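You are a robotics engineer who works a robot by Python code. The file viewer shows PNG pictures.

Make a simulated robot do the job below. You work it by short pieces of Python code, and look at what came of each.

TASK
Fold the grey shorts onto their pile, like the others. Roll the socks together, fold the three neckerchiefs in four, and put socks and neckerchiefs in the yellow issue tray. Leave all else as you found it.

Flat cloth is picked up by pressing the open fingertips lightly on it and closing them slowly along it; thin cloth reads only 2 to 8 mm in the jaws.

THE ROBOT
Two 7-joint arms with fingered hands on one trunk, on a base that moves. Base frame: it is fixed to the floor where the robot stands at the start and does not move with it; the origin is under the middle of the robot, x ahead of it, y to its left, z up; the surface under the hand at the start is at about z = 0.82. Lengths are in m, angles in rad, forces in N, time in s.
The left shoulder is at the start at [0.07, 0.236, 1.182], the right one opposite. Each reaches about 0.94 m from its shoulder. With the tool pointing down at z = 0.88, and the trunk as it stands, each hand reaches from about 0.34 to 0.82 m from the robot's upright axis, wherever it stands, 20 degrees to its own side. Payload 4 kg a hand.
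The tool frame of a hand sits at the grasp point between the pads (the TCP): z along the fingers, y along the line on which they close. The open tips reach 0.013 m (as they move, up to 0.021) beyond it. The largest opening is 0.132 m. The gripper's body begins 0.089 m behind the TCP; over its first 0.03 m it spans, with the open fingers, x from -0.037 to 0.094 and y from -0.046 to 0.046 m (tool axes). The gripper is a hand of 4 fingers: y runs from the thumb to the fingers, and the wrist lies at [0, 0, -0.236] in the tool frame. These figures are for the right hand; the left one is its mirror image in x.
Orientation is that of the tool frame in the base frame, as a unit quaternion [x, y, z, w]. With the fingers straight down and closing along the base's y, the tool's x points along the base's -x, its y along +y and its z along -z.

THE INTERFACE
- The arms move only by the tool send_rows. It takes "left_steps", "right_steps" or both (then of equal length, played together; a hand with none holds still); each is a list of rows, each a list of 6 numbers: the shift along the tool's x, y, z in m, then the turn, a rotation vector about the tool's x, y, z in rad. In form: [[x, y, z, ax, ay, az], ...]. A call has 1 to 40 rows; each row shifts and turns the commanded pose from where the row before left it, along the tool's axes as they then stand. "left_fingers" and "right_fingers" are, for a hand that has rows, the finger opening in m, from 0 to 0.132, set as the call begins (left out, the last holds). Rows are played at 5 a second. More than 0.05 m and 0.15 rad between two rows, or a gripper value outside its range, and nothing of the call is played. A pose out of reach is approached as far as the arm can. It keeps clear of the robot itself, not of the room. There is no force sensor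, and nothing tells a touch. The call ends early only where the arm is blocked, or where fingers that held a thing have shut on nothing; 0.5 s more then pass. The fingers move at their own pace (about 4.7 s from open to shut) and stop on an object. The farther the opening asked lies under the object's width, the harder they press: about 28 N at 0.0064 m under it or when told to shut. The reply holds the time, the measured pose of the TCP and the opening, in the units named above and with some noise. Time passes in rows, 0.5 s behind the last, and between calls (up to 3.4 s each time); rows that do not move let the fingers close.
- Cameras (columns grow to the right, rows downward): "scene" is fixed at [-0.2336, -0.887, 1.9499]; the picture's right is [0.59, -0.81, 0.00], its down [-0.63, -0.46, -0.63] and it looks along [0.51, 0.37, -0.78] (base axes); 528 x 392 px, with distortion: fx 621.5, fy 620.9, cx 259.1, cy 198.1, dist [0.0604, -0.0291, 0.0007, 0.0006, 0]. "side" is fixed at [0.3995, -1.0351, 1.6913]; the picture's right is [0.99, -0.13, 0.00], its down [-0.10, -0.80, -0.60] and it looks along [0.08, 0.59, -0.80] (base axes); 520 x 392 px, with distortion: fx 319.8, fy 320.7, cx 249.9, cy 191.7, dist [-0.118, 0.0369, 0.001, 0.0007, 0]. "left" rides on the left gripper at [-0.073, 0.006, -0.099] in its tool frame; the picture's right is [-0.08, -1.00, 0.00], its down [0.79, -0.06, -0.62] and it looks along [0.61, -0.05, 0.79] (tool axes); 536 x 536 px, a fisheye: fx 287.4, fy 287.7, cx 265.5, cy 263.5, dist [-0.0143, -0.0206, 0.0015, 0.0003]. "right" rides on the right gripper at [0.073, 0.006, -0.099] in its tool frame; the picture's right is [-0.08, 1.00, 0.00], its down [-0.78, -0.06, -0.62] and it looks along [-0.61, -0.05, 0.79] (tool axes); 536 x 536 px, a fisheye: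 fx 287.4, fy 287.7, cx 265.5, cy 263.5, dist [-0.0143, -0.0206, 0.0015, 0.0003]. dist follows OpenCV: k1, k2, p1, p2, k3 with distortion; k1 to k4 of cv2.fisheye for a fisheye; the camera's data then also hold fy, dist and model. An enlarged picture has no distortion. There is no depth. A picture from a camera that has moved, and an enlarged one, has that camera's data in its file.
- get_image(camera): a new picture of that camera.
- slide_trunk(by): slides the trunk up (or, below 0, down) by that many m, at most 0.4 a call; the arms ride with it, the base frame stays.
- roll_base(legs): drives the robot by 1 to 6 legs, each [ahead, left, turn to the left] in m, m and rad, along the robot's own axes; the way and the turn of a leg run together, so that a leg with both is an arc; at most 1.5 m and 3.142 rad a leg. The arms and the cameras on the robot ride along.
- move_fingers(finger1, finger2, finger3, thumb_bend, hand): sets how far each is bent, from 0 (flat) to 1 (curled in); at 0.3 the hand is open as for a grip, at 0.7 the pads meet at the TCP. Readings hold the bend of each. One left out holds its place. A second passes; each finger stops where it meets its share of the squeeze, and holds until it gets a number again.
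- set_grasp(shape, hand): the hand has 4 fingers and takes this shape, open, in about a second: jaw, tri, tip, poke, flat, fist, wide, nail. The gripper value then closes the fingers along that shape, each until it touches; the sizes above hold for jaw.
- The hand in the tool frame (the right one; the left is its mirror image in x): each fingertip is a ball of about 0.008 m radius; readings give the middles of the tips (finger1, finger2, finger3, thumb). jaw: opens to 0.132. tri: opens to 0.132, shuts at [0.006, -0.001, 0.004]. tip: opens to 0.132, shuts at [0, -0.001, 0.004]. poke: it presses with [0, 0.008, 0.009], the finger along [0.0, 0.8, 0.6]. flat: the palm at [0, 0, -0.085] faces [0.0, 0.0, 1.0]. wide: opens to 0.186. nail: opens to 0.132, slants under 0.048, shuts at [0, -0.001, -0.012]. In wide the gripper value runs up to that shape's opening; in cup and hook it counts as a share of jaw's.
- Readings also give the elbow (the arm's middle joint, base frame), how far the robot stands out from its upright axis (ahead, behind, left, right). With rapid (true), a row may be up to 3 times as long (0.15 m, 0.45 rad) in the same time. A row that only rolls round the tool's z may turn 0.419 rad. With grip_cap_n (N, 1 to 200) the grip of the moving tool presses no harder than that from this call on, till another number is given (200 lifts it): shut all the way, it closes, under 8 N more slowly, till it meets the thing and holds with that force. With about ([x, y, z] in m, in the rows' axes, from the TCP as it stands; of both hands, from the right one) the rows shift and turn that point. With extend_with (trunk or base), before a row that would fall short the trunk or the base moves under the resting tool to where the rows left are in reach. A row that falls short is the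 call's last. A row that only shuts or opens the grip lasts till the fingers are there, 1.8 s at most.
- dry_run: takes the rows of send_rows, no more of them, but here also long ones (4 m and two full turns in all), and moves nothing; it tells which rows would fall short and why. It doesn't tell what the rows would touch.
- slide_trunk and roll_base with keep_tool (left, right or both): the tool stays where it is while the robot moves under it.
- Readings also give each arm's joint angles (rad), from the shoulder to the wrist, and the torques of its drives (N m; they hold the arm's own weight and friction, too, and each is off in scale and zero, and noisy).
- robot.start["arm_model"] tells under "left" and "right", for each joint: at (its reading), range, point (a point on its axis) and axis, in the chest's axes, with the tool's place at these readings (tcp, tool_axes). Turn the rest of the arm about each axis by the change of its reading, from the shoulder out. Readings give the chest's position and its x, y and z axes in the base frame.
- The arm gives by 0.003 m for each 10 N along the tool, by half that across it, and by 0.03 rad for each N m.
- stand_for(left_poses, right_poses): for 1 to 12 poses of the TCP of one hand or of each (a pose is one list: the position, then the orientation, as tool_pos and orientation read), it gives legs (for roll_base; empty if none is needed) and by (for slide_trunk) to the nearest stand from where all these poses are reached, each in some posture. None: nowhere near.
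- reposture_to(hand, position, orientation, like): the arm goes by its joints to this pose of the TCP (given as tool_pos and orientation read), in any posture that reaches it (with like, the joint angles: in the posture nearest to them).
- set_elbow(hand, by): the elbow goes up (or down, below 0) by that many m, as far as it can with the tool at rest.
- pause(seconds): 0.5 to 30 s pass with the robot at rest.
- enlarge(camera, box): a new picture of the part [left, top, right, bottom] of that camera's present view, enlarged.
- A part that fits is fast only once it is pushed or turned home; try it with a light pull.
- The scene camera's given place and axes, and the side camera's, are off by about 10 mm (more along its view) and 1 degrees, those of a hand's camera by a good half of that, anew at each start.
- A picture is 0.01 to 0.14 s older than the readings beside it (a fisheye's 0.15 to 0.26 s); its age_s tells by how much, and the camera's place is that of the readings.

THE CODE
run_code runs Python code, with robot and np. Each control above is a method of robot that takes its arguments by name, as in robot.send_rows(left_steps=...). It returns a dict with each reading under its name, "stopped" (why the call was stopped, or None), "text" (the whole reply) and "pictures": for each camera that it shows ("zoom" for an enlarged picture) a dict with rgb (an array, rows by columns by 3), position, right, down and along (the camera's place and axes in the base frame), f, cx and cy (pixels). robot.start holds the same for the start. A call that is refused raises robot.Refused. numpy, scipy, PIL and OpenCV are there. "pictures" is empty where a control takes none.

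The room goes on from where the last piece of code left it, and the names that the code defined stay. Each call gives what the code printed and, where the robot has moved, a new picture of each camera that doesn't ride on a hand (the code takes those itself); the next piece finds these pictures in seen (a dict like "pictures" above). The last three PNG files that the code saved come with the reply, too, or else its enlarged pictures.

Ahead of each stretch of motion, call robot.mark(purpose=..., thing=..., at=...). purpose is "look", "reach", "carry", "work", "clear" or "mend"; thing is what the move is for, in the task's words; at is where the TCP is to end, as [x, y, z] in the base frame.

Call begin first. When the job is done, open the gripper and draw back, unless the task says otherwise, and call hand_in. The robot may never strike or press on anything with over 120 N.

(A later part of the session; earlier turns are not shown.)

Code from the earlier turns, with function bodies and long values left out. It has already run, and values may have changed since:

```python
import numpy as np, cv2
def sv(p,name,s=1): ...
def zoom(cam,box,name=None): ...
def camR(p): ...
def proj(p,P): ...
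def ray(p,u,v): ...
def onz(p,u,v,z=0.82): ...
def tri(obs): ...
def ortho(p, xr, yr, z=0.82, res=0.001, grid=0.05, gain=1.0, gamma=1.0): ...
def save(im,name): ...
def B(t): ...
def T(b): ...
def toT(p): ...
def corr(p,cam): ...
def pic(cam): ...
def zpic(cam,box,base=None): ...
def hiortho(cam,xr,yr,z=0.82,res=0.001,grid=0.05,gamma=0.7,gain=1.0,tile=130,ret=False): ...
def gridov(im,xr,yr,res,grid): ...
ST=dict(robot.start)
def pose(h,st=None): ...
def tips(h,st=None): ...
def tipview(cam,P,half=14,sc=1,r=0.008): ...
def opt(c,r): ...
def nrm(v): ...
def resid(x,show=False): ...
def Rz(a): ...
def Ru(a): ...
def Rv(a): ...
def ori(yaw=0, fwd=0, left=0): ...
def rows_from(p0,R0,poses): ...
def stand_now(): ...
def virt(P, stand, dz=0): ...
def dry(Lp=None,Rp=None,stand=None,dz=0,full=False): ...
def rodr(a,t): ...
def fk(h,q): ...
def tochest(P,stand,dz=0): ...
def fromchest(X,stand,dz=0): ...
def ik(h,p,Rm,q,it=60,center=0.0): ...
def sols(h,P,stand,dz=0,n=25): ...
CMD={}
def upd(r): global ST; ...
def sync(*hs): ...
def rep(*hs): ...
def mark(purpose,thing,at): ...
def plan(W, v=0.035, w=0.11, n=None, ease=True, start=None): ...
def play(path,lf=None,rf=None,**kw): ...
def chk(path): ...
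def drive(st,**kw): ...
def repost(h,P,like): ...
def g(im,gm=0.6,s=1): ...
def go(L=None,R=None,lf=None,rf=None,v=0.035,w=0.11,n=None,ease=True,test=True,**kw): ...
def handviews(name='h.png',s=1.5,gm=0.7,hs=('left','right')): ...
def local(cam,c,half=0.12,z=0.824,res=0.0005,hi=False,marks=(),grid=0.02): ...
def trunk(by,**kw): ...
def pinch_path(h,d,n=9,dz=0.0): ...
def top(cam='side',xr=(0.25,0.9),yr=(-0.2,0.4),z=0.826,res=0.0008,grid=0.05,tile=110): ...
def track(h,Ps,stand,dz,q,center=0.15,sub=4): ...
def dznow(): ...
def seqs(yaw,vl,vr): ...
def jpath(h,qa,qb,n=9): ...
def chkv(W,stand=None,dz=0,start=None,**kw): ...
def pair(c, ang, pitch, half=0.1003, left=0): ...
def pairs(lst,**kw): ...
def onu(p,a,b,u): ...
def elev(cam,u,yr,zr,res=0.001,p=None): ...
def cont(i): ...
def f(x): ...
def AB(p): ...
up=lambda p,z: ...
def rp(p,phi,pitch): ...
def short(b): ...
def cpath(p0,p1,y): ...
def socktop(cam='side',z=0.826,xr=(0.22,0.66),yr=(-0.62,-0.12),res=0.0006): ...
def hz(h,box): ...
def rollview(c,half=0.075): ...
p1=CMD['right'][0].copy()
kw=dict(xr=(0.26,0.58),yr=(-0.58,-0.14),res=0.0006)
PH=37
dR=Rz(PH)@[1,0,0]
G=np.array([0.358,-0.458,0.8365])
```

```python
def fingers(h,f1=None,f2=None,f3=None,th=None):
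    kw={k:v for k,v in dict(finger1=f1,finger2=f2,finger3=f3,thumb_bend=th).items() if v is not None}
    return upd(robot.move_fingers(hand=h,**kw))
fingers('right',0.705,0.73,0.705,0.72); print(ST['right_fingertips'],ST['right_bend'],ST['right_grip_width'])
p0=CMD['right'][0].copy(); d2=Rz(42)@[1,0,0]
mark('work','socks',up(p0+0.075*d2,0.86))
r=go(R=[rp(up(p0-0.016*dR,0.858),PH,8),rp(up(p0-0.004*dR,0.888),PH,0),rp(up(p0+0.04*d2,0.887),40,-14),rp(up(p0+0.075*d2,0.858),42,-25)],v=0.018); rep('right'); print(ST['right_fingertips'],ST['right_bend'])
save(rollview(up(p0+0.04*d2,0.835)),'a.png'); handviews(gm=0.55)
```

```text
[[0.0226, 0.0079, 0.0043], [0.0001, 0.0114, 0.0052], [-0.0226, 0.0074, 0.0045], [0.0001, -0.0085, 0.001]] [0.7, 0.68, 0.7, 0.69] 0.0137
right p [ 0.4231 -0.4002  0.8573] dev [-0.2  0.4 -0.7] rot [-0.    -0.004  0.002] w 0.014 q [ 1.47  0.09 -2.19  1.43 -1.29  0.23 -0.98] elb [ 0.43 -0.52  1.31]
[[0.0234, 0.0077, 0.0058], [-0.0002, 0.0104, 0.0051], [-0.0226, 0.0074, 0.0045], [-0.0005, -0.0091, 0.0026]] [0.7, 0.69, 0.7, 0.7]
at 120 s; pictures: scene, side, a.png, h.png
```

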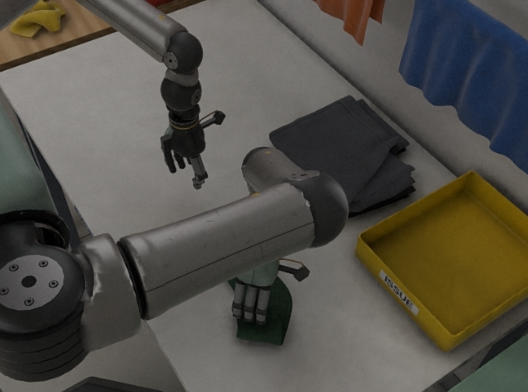

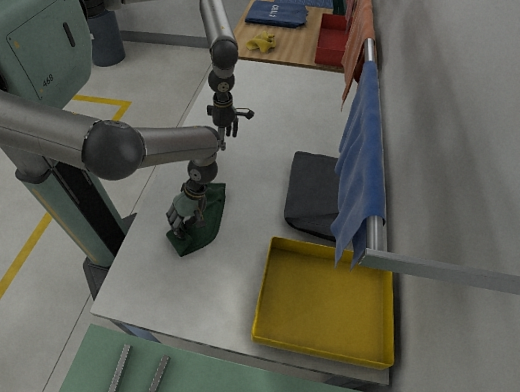

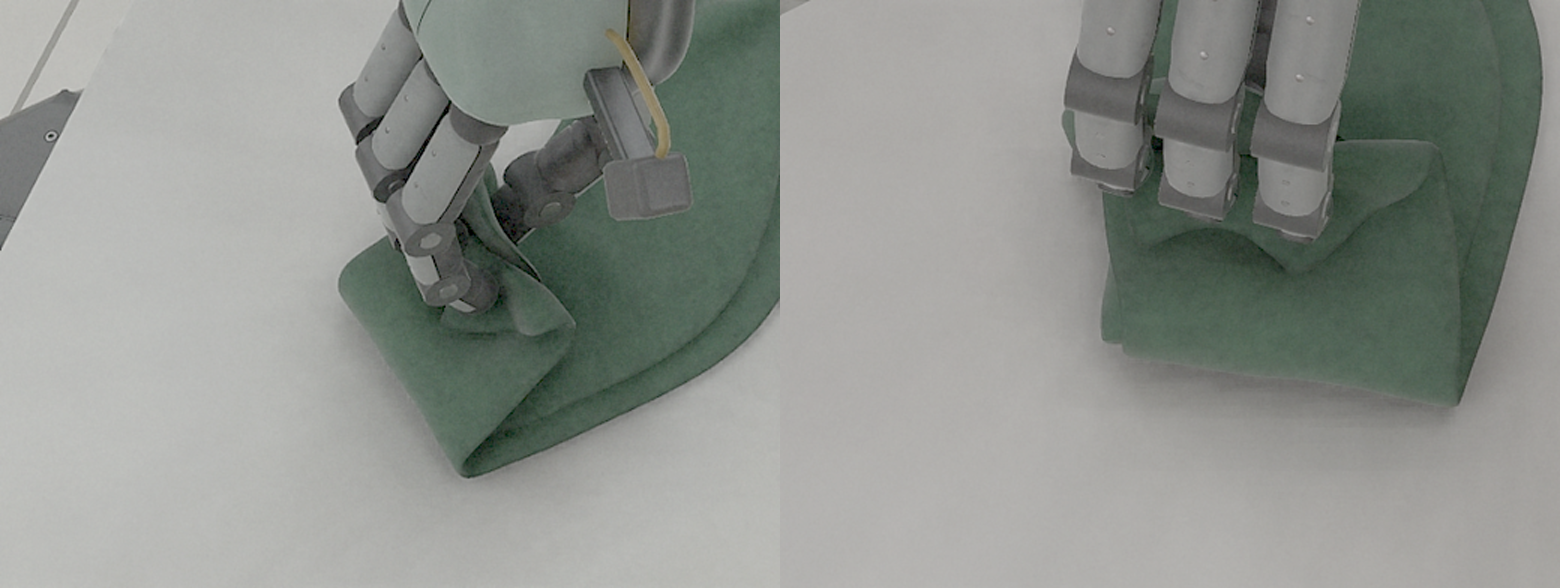

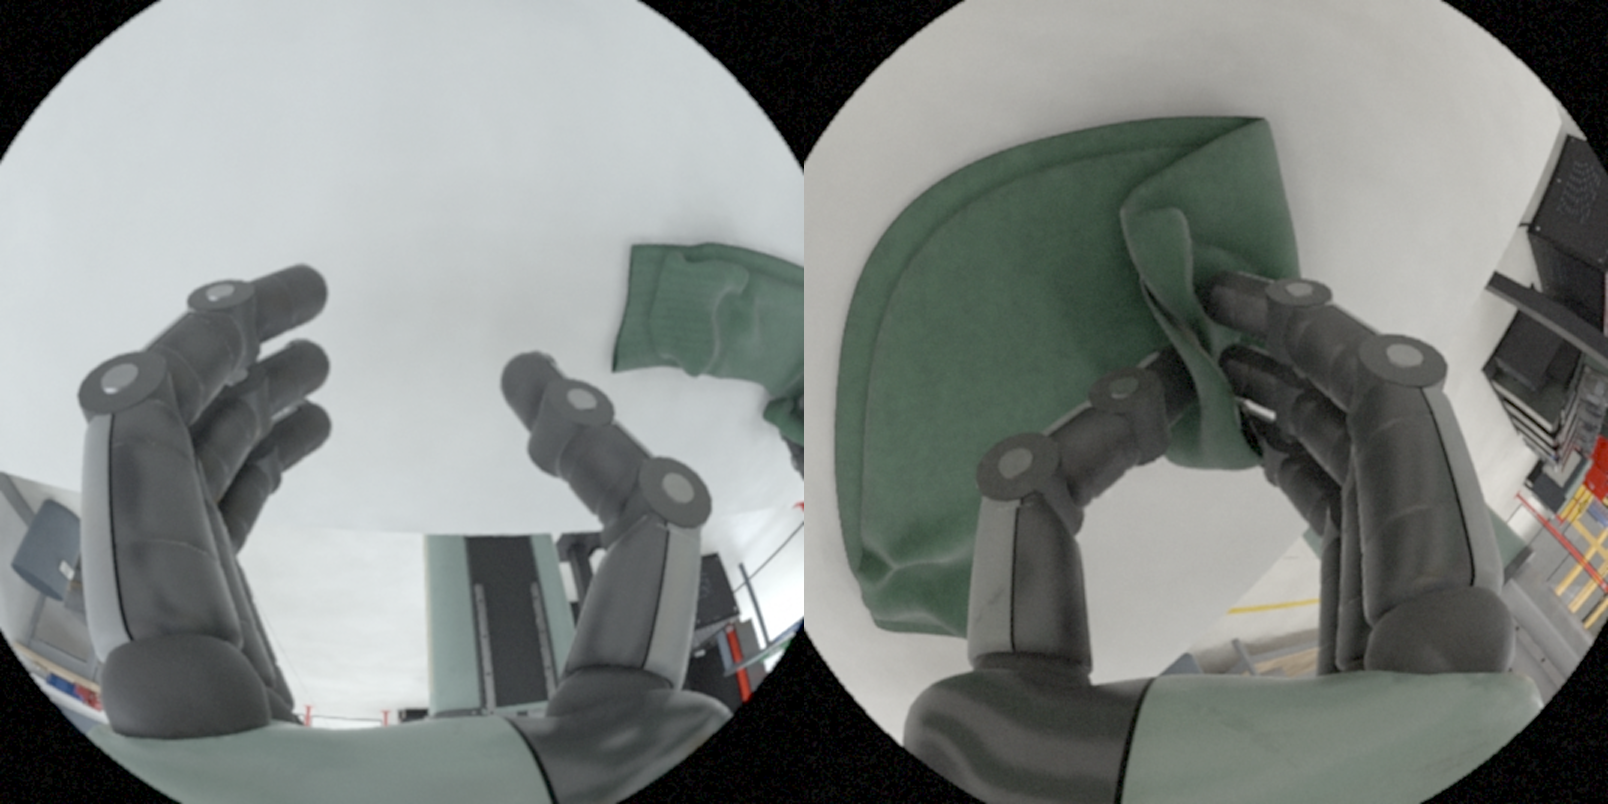

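```python
p1=CMD['right'][0].copy()
r=go(R=[rp(up(p1+0.012*d2,0.858),42,-12),rp(up(p1+0.025*d2,0.856),42,6)],rf=0.04,n=8,ease=False); rep('right')
save(rollview(up(p1,0.835)),'b.png')
r=go(R=[rp(up(p1+0.018*d2,0.878),42,10),rp(up(p1-0.015*d2,0.885),42,22)],v=0.02); rep('right')
save(rollview(up(p1,0.835)),'a.png'); handviews(gm=0.55)
```

```text
right p [ 0.442  -0.3845  0.8549] dev [ 0.1 -0.7 -1.1] rot [-0.001 -0.003 -0.003] w 0.0396 q [ 1.49  0.44 -2.16  1.89 -0.91 -0.32 -0.94] elb [ 0.4  -0.64  1.32]
right p [ 0.4116 -0.4112  0.8839] dev [-0.6 -0.5 -1.1] rot [-0.    -0.     0.001] w 0.0396 q [ 1.44  0.8  -2.18  2.2  -0.61 -0.64 -1.24] elb [ 0.34 -0.75  1.31]
at 124 s; pictures: scene, side, b.png, a.png, h.png
```

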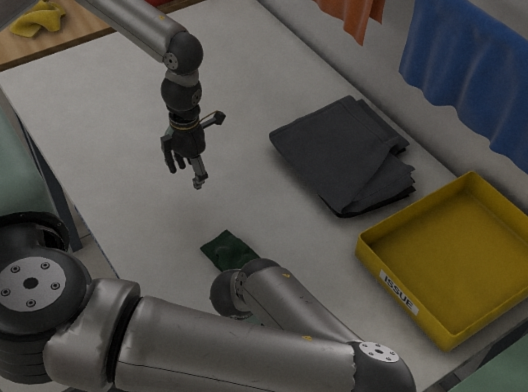

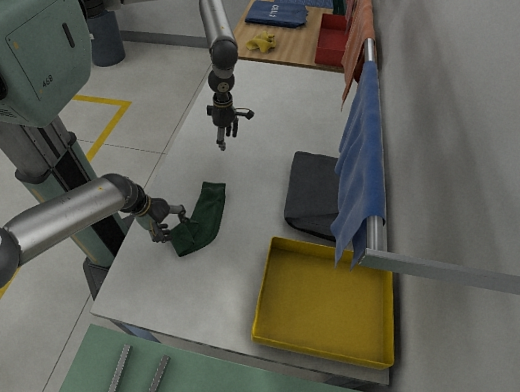

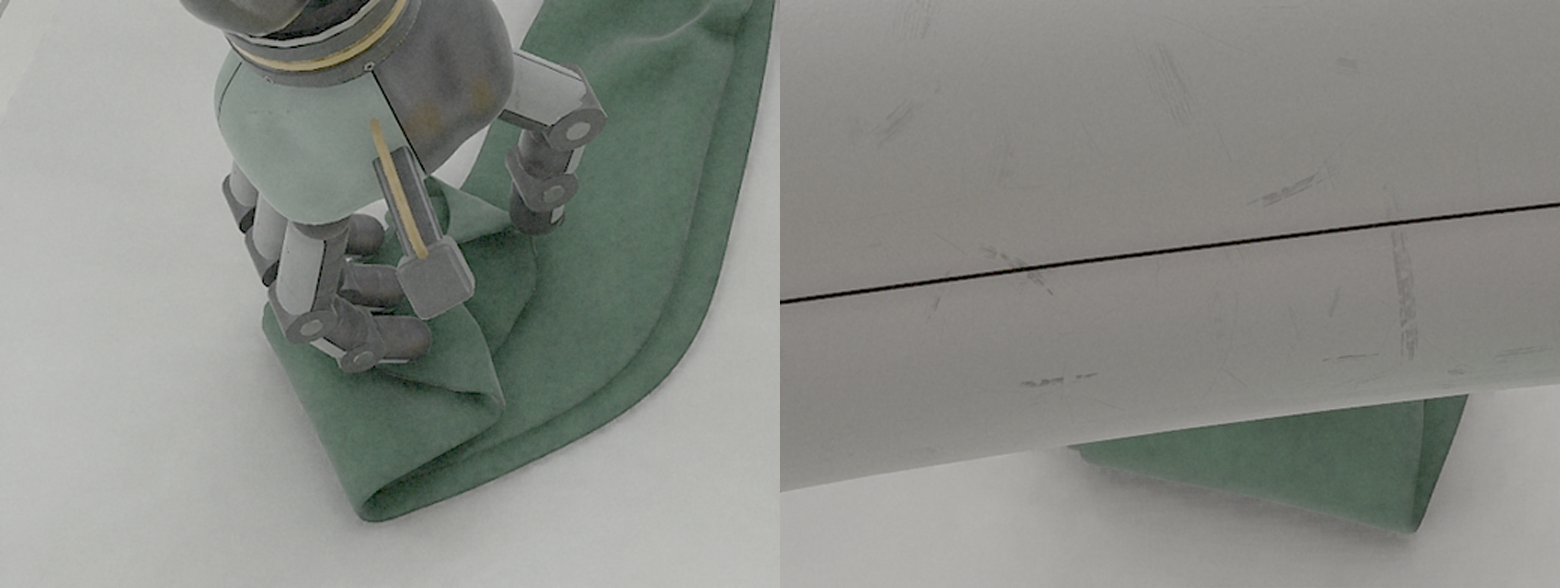

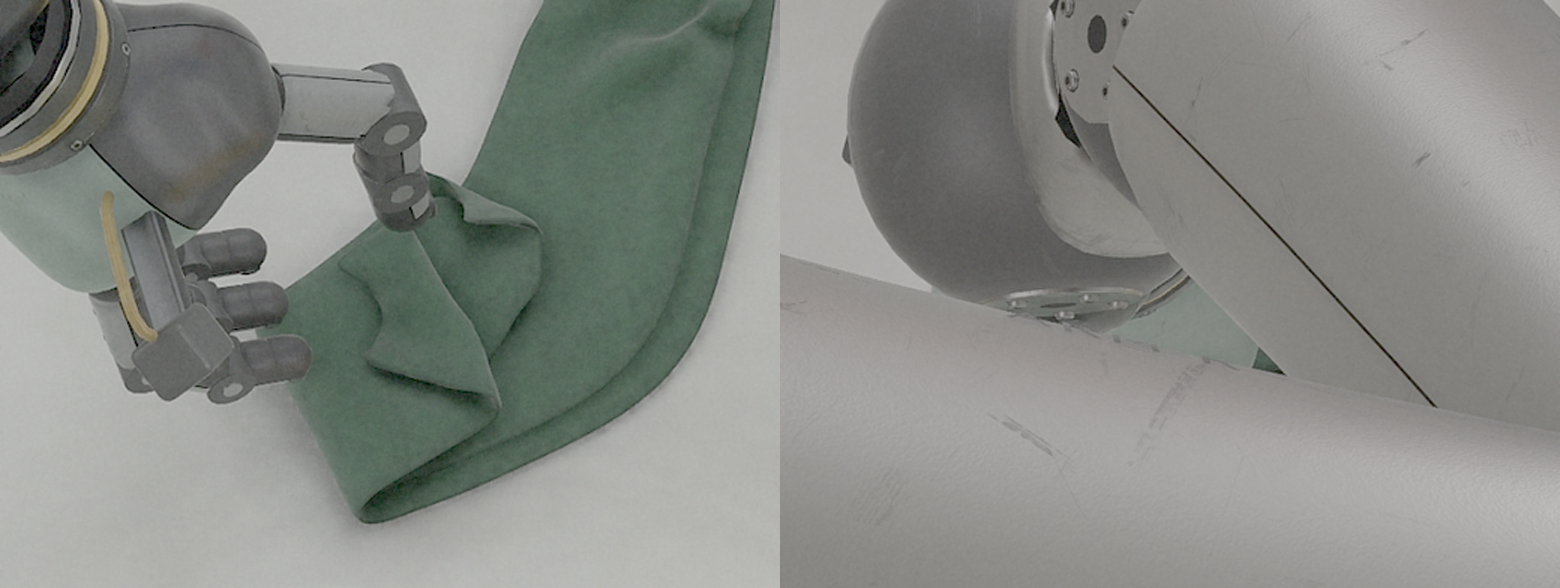

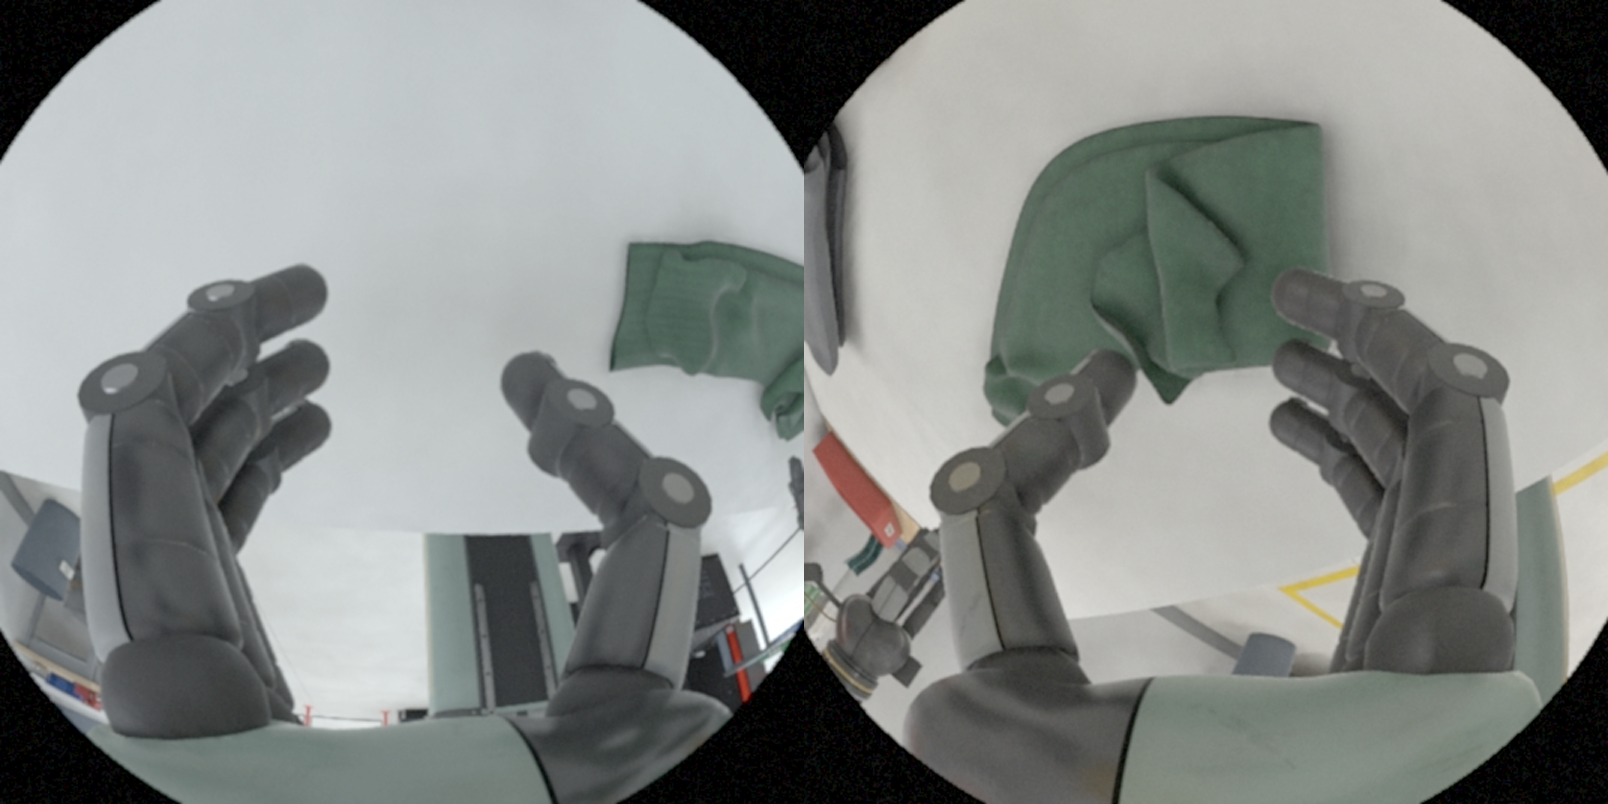

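```python
kw=dict(xr=(0.30,0.58),yr=(-0.52,-0.15),res=0.0005,z=0.83)
def rolltop(cams=('side','right'),name='a.png',**k):
    k={**kw,**k}; save(np.hstack([hiortho(c,k['xr'],k['yr'],z=k['z'],res=k['res'],grid=0.02,tile=80,gamma=0.55) for c in cams]),name)
rolltop()
```

```text
at 124 s; pictures: a.png
```

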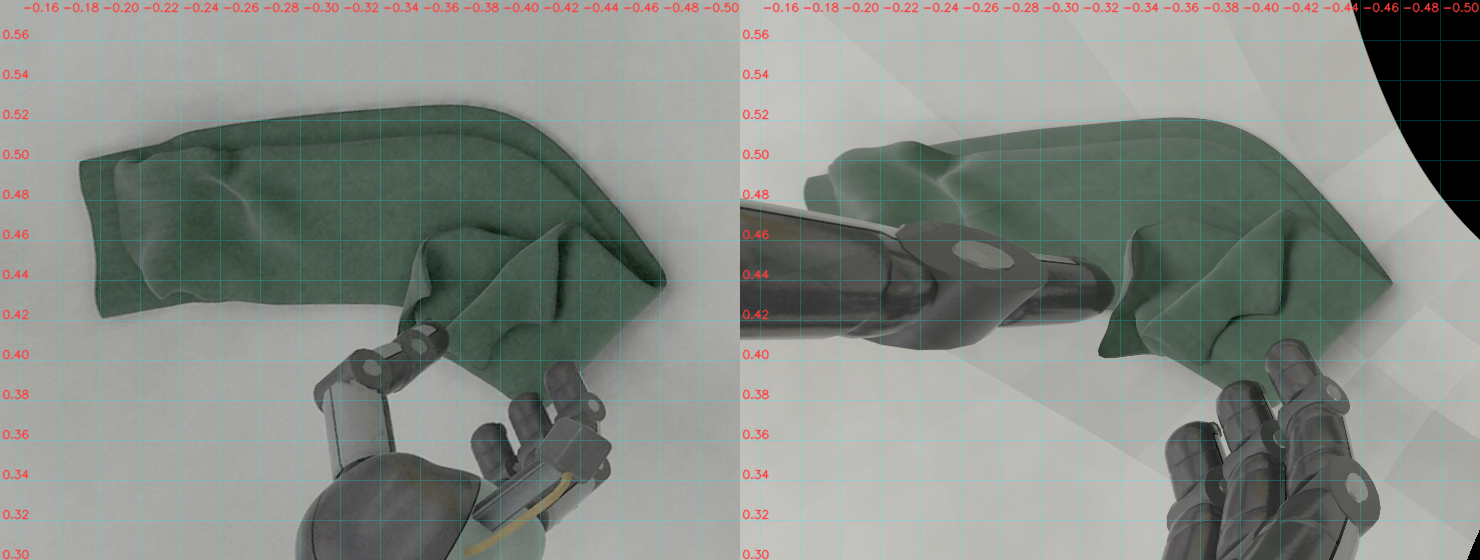

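```python
def dv(a): return Rz(a)@np.array([1.,0,0])
E=np.array([0.406,-0.447,0]); PH=45; dR=dv(PH)
G=up(E+0.008*dR,0.8385)
mark('work','socks',G)
r=go(R=[rp(up(G-0.004*dR,0.865),PH,12),rp(up(G,0.848),PH,9),rp(G,PH,9)],rf=0.034,v=0.016); rep('right')
r=play({'right':pinch_path('right',0.012*dR,n=5,dz=-0.0015)},rf=0.009)
fingers('right',0.70,0.73,0.70,0.72); rep('right'); print(ST['right_fingertips'],ST['right_bend'])
save(rollview(up(G,0.835)),'a.png'); handviews(gm=0.55)
```

```text
right p [ 0.411  -0.4415  0.8399] dev [-0.6 -0.2  1.4] rot [ 0.001 -0.006  0.   ] w 0.0342 q [ 1.42  0.68 -2.18  2.02 -0.8  -0.46 -1.18] elb [ 0.36 -0.72  1.31]
right p [ 0.4207 -0.4327  0.8396] dev [0.5 0.2 2.6] rot [ 0.004 -0.009  0.   ] w 0.0142 q [ 1.42  0.65 -2.17  1.99 -0.8  -0.45 -1.17] elb [ 0.37 -0.71  1.3 ]
[[0.0231, 0.0089, 0.005], [0.0, 0.0105, 0.0052], [-0.0227, 0.01, 0.0052], [-0.0008, -0.0089, 0.0019]] [0.69, 0.68, 0.69, 0.69]
at 129 s; pictures: scene, side, a.png, h.png
```

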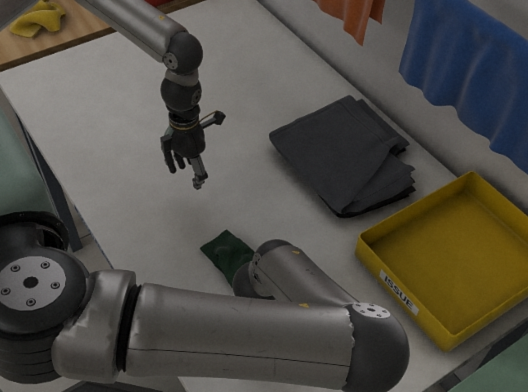

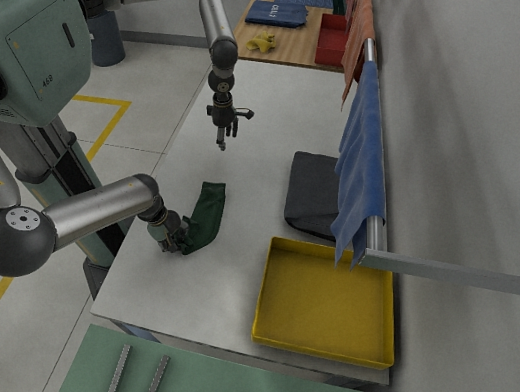

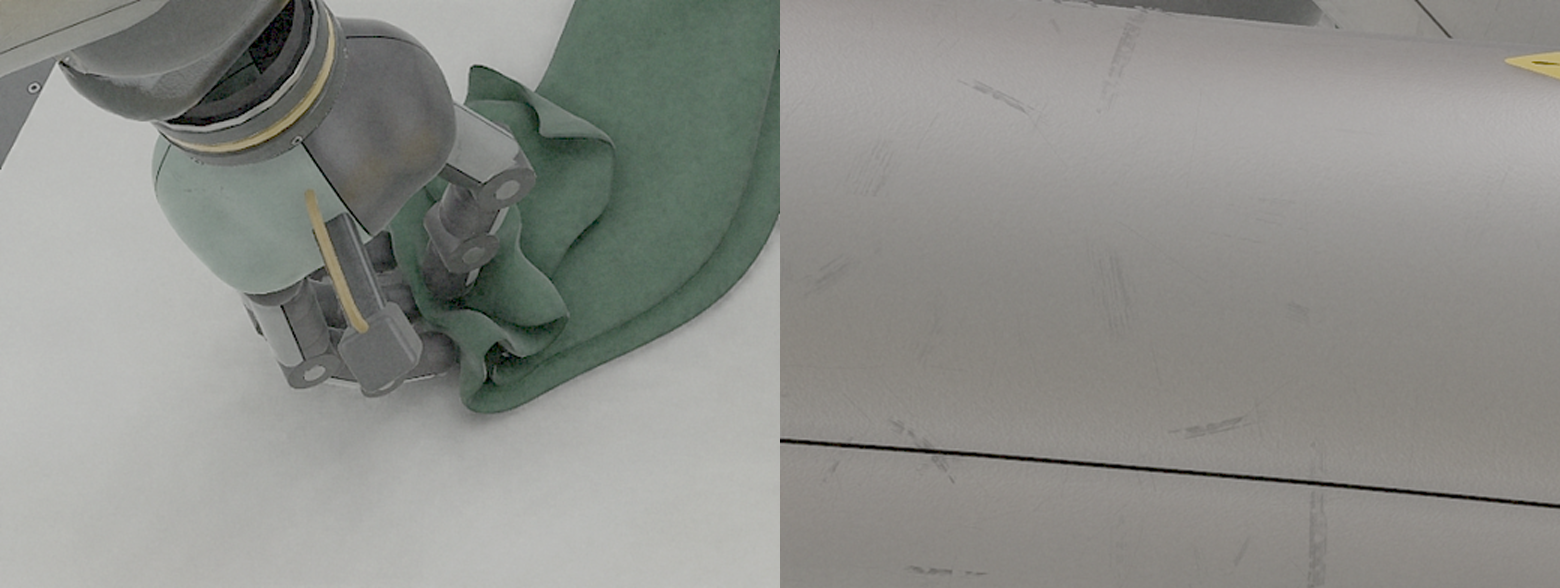

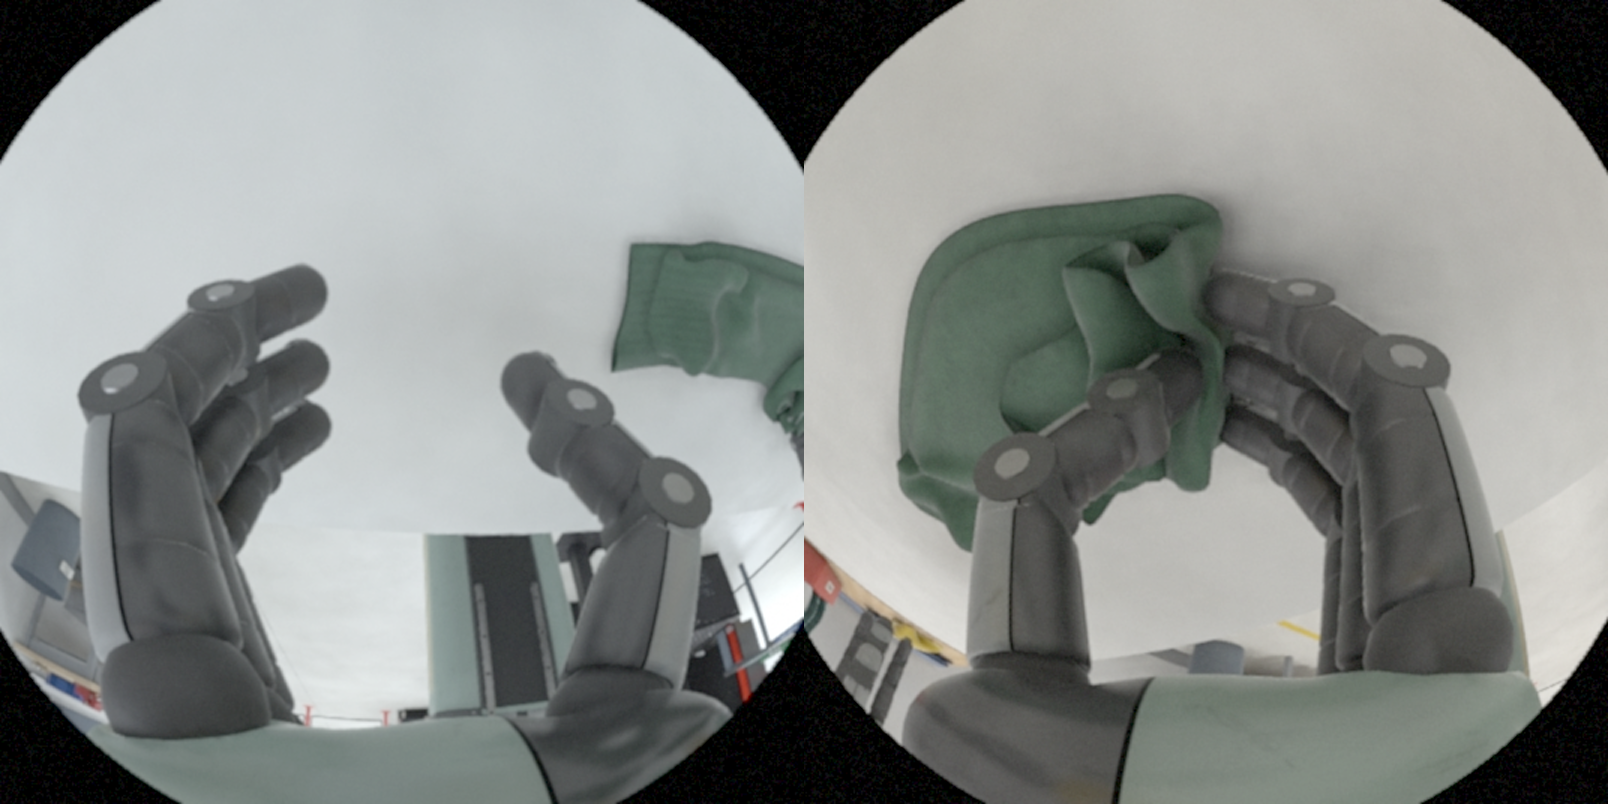

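```python
p0=CMD['right'][0].copy(); d2=dv(52)
mark('work','socks',up(p0+0.066*d2,0.864))
r=go(R=[rp(up(p0+0.005*d2,0.862),46,-3),rp(up(p0+0.033*d2,0.877),52,-20),rp(up(p0+0.066*d2,0.864),58,-34)],v=0.018); rep('right')
save(rollview(up(p0+0.04*d2,0.835)),'a.png'); handviews(gm=0.55)
```

```text
right p [ 0.4612 -0.38    0.8631] dev [ 0.4  0.8 -0.9] rot [-0.003 -0.002 -0.002] w 0.0146 q [ 1.44 -0.24 -2.38  1.01 -1.43  0.43 -1.38] elb [ 0.41 -0.41  1.3 ]
at 131 s; pictures: scene, side, a.png, h.png
```

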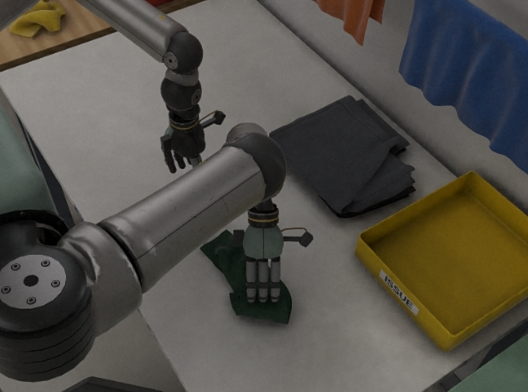

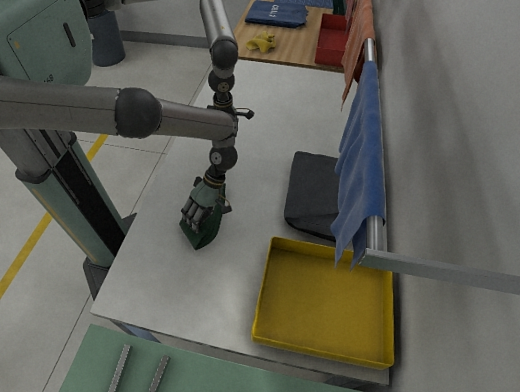

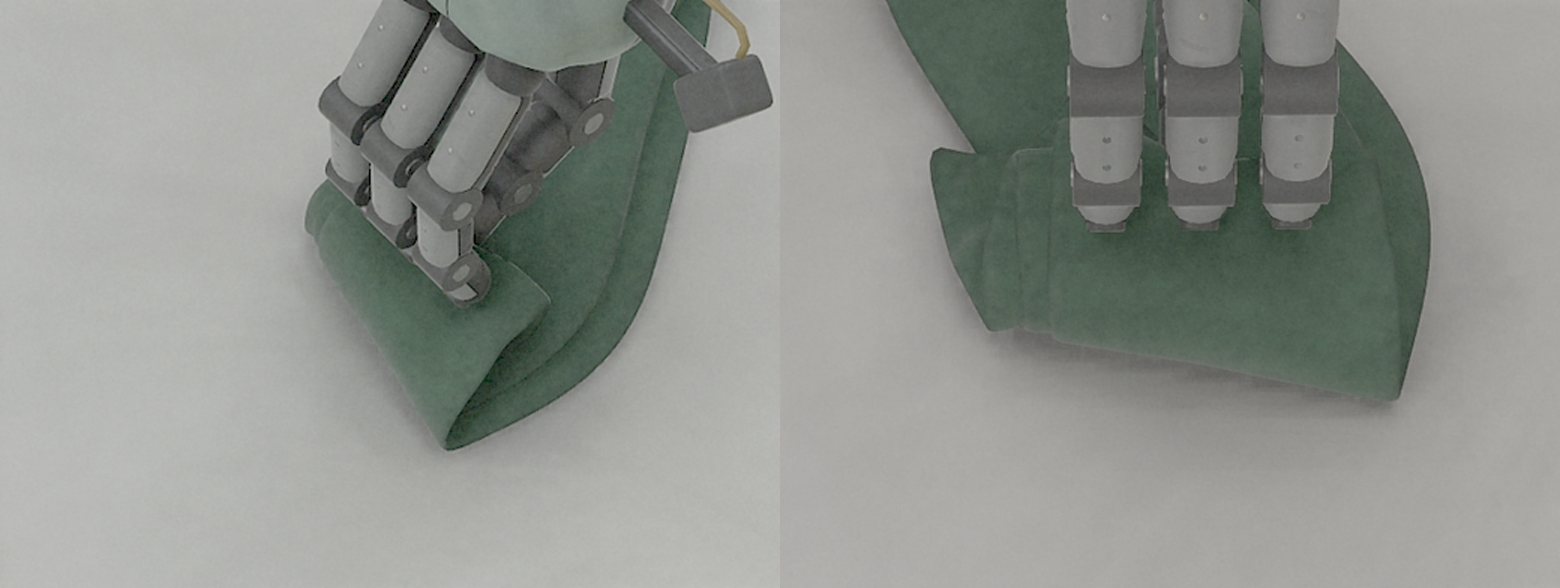

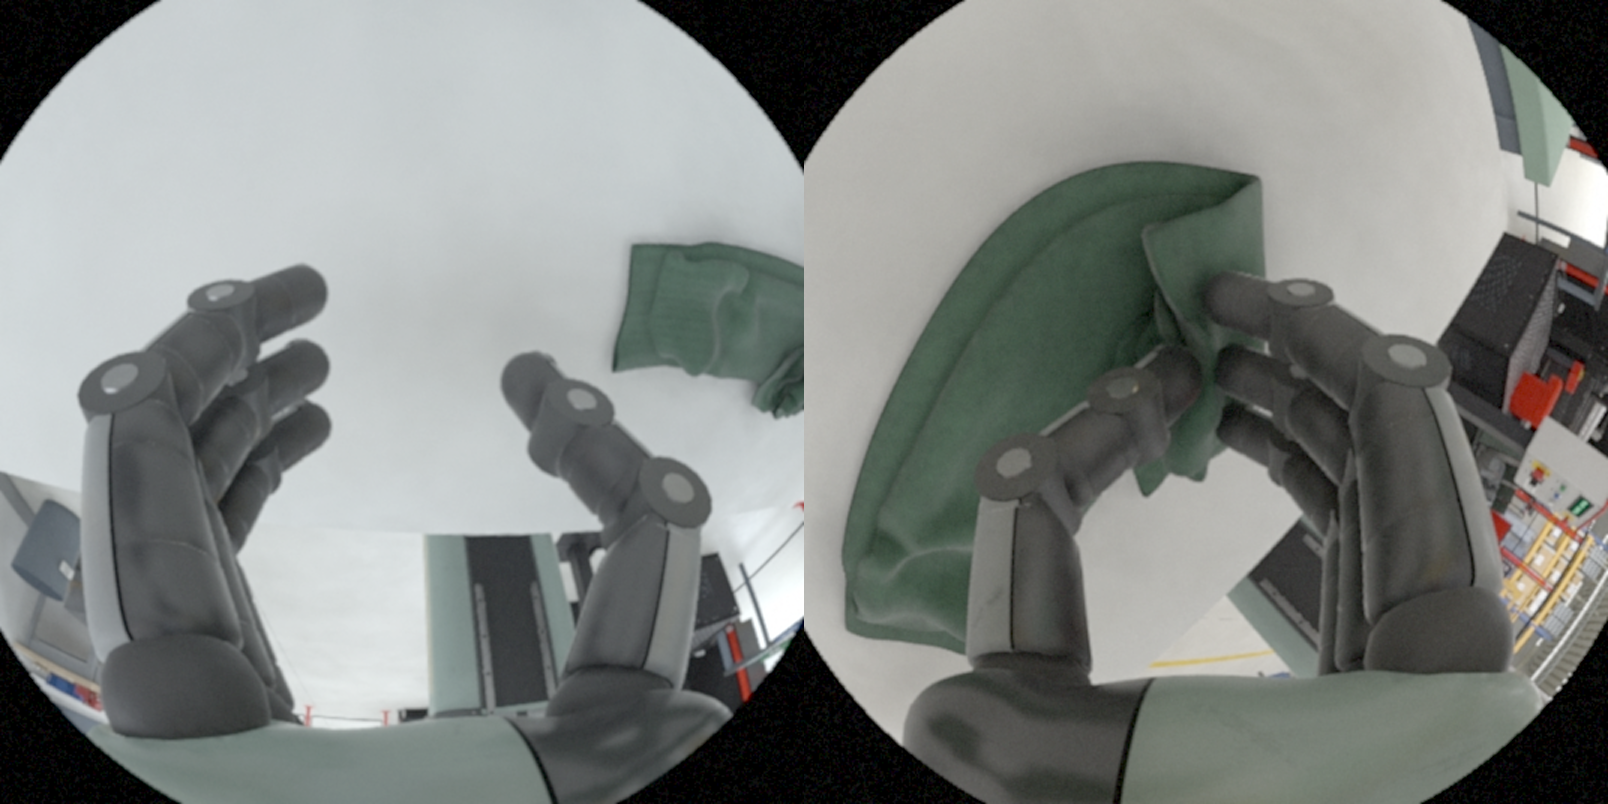

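```python
p1=CMD['right'][0].copy(); d2=dv(60); o2=dv(-30)
r=go(R=[rp(up(p1+0.012*o2+0.002*d2,0.861),61,-28)],n=2,ease=False); p1=CMD['right'][0].copy()
r=go(R=[rp(up(p1+0.012*d2,0.863),61,-12),rp(up(p1+0.027*d2,0.862),61,6)],rf=0.04,n=8,ease=False); rep('right')
r=go(R=[rp(up(p1+0.018*d2,0.884),62,10),rp(up(p1-0.02*d2,0.888),62,18)],v=0.02); rep('right')
save(rollview(up(p1,0.835)),'b.png'); rolltop(z=0.835,xr=(0.34,0.58),yr=(-0.48,-0.15)); handviews(gm=0.55)
```

```text
right p [ 0.4859 -0.3615  0.8618] dev [ 0.3  0.2 -0.2] rot [ 0.003 -0.004 -0.003] w 0.0403 q [ 1.54  0.36 -2.18  1.74 -0.86 -0.16 -1.3 ] elb [ 0.42 -0.62  1.34]
right p [ 0.4622 -0.4026  0.8873] dev [ 0.1 -0.1 -0.7] rot [-0.003 -0.002 -0.002] w 0.0403 q [ 1.53  0.7  -2.16  2.   -0.68 -0.3  -1.52] elb [ 0.36 -0.72  1.34]
at 136 s; pictures: scene, side, b.png, a.png, h.png
```

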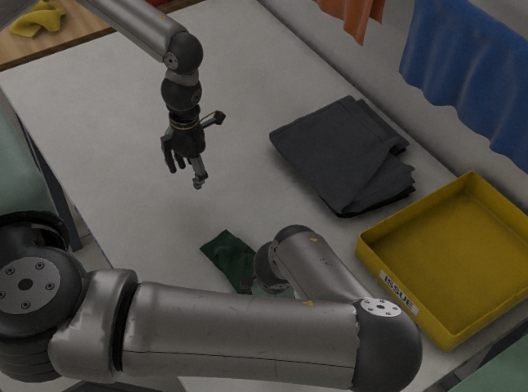

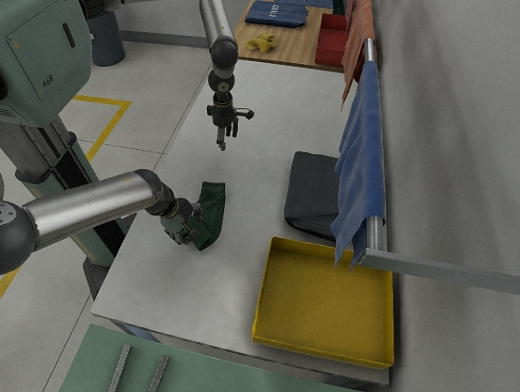

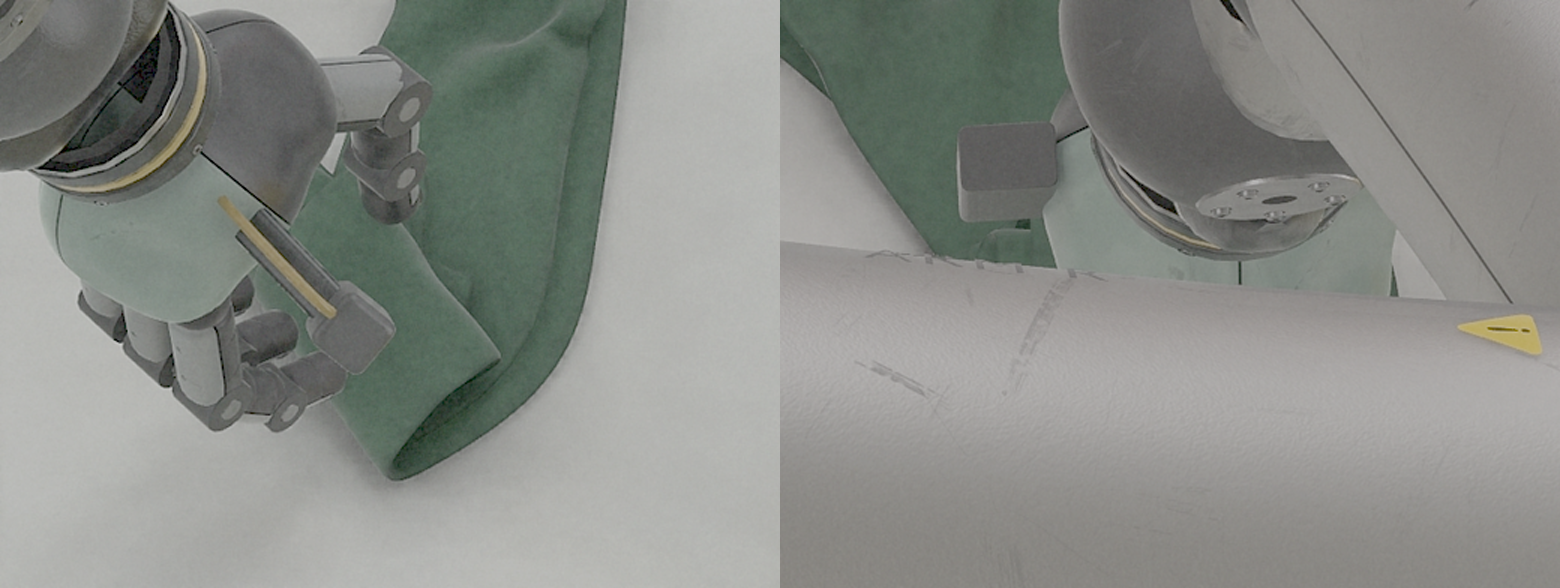

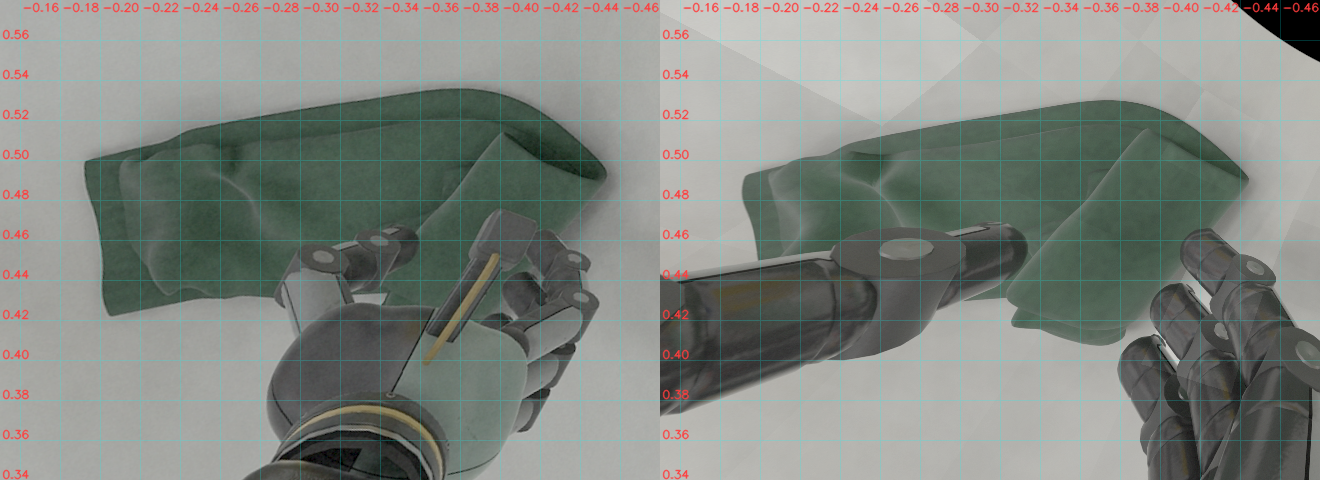

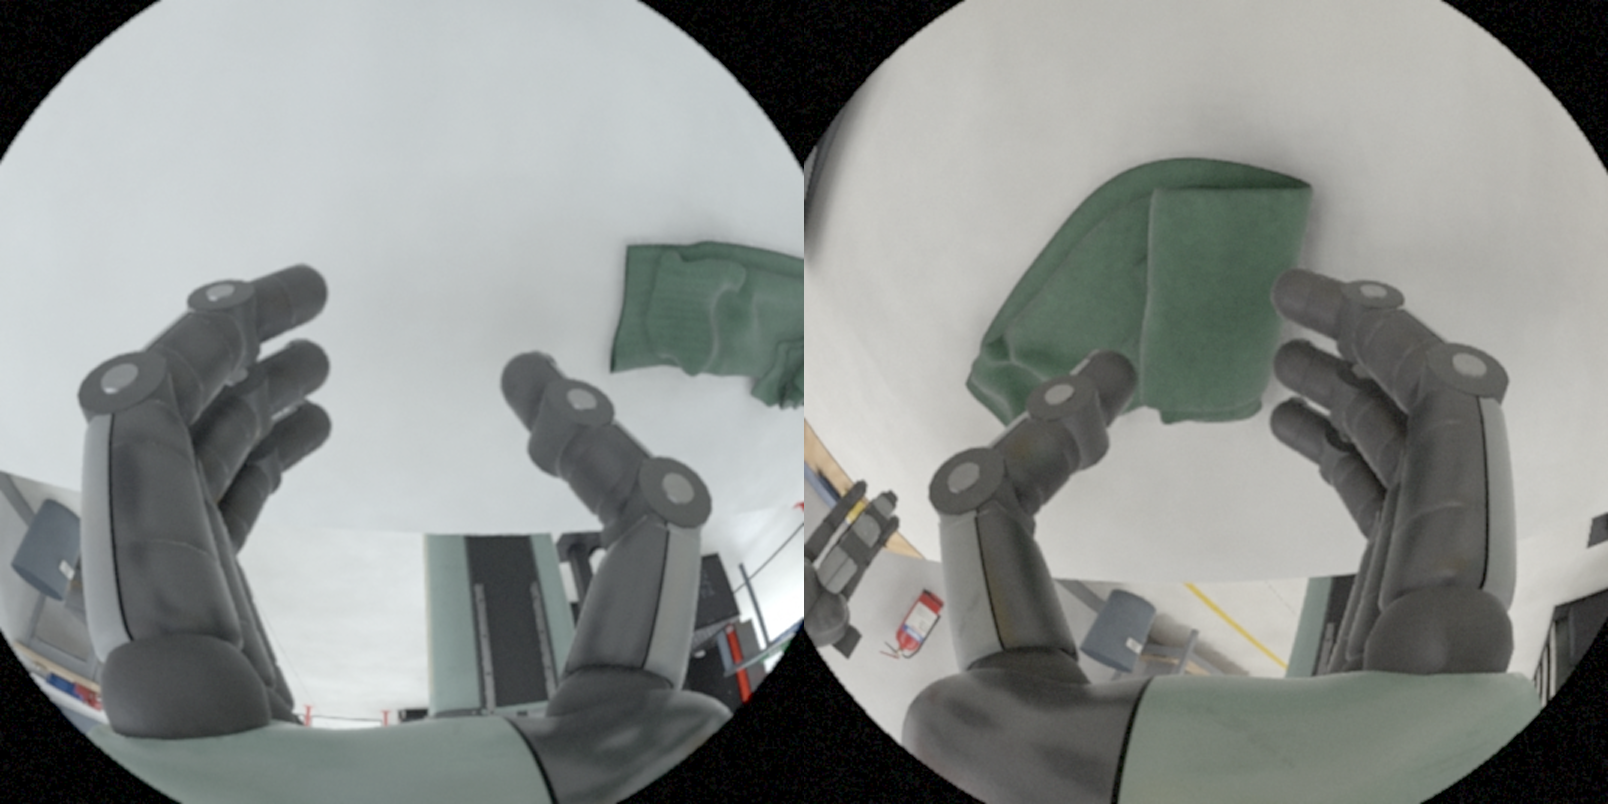

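```python
def grip_roll(E,PH,zg=0.839,op=0.036,ahead=0.008,L=None):
    dR=dv(PH); G=up(np.r_[E[:2],0]+ahead*dR,zg); mark('work','socks',G)
    W=[rp(up(G-0.003*dR,zg+0.03),PH,12),rp(up(G,zg+0.01),PH,9),rp(G,PH,9)]
    go(L,W,rf=op,v=0.018 if L is None else 0.03); rep('right')
    play({'right':pinch_path('right',0.012*dR,n=5,dz=-0.0015)},rf=0.011)
    fingers('right',0.69,0.72,0.69,0.71); rep('right'); print(ST['right_fingertips'],ST['right_bend'])
c=CMD['left'][0]
grip_roll((0.456,-0.42),53,L=[(c+[0,0.04,0],ori(0)),(c+[0,0.08,0],ori(0)),(c+[0,0.11,0],ori(0))])
save(rollview(up(CMD['right'][0],0.835)),'a.png'); handviews(gm=0.55)
p0=CMD['right'][0].copy(); d2=dv(70)
for pt in(-34,-28,-22):
    print(pt,chk(plan({'right':[rp(up(p0+0.004*d2,0.864),56,-3),rp(up(p0+0.032*d2,0.882),66,pt*0.6),rp(up(p0+0.064*d2,0.87),77,pt)]},v=0.018)))
```

```text
right p [ 0.4613 -0.4128  0.8412] dev [0.5 0.8 2.2] rot [ 0.005 -0.006  0.002] w 0.0369 q [ 1.46  0.57 -2.16  1.86 -0.8  -0.31 -1.32] elb [ 0.38 -0.68  1.31]
right p [ 0.4692 -0.4032  0.843 ] dev [1.1 0.8 5.5] rot [ 0.005 -0.006  0.   ] w 0.016 q [ 1.46  0.54 -2.15  1.83 -0.81 -0.3  -1.3 ] elb [ 0.39 -0.67  1.31]
[[0.0236, 0.0111, 0.0046], [0.0, 0.0118, 0.0063], [-0.0232, 0.0107, 0.0062], [0.0005, -0.0105, 0.0015]] [0.68, 0.67, 0.68, 0.69]
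-34 ['every row is in reach']
-28 ['every row is in reach']
-22 ['every row is in reach']
at 140 s; pictures: scene, side, a.png, h.png
```

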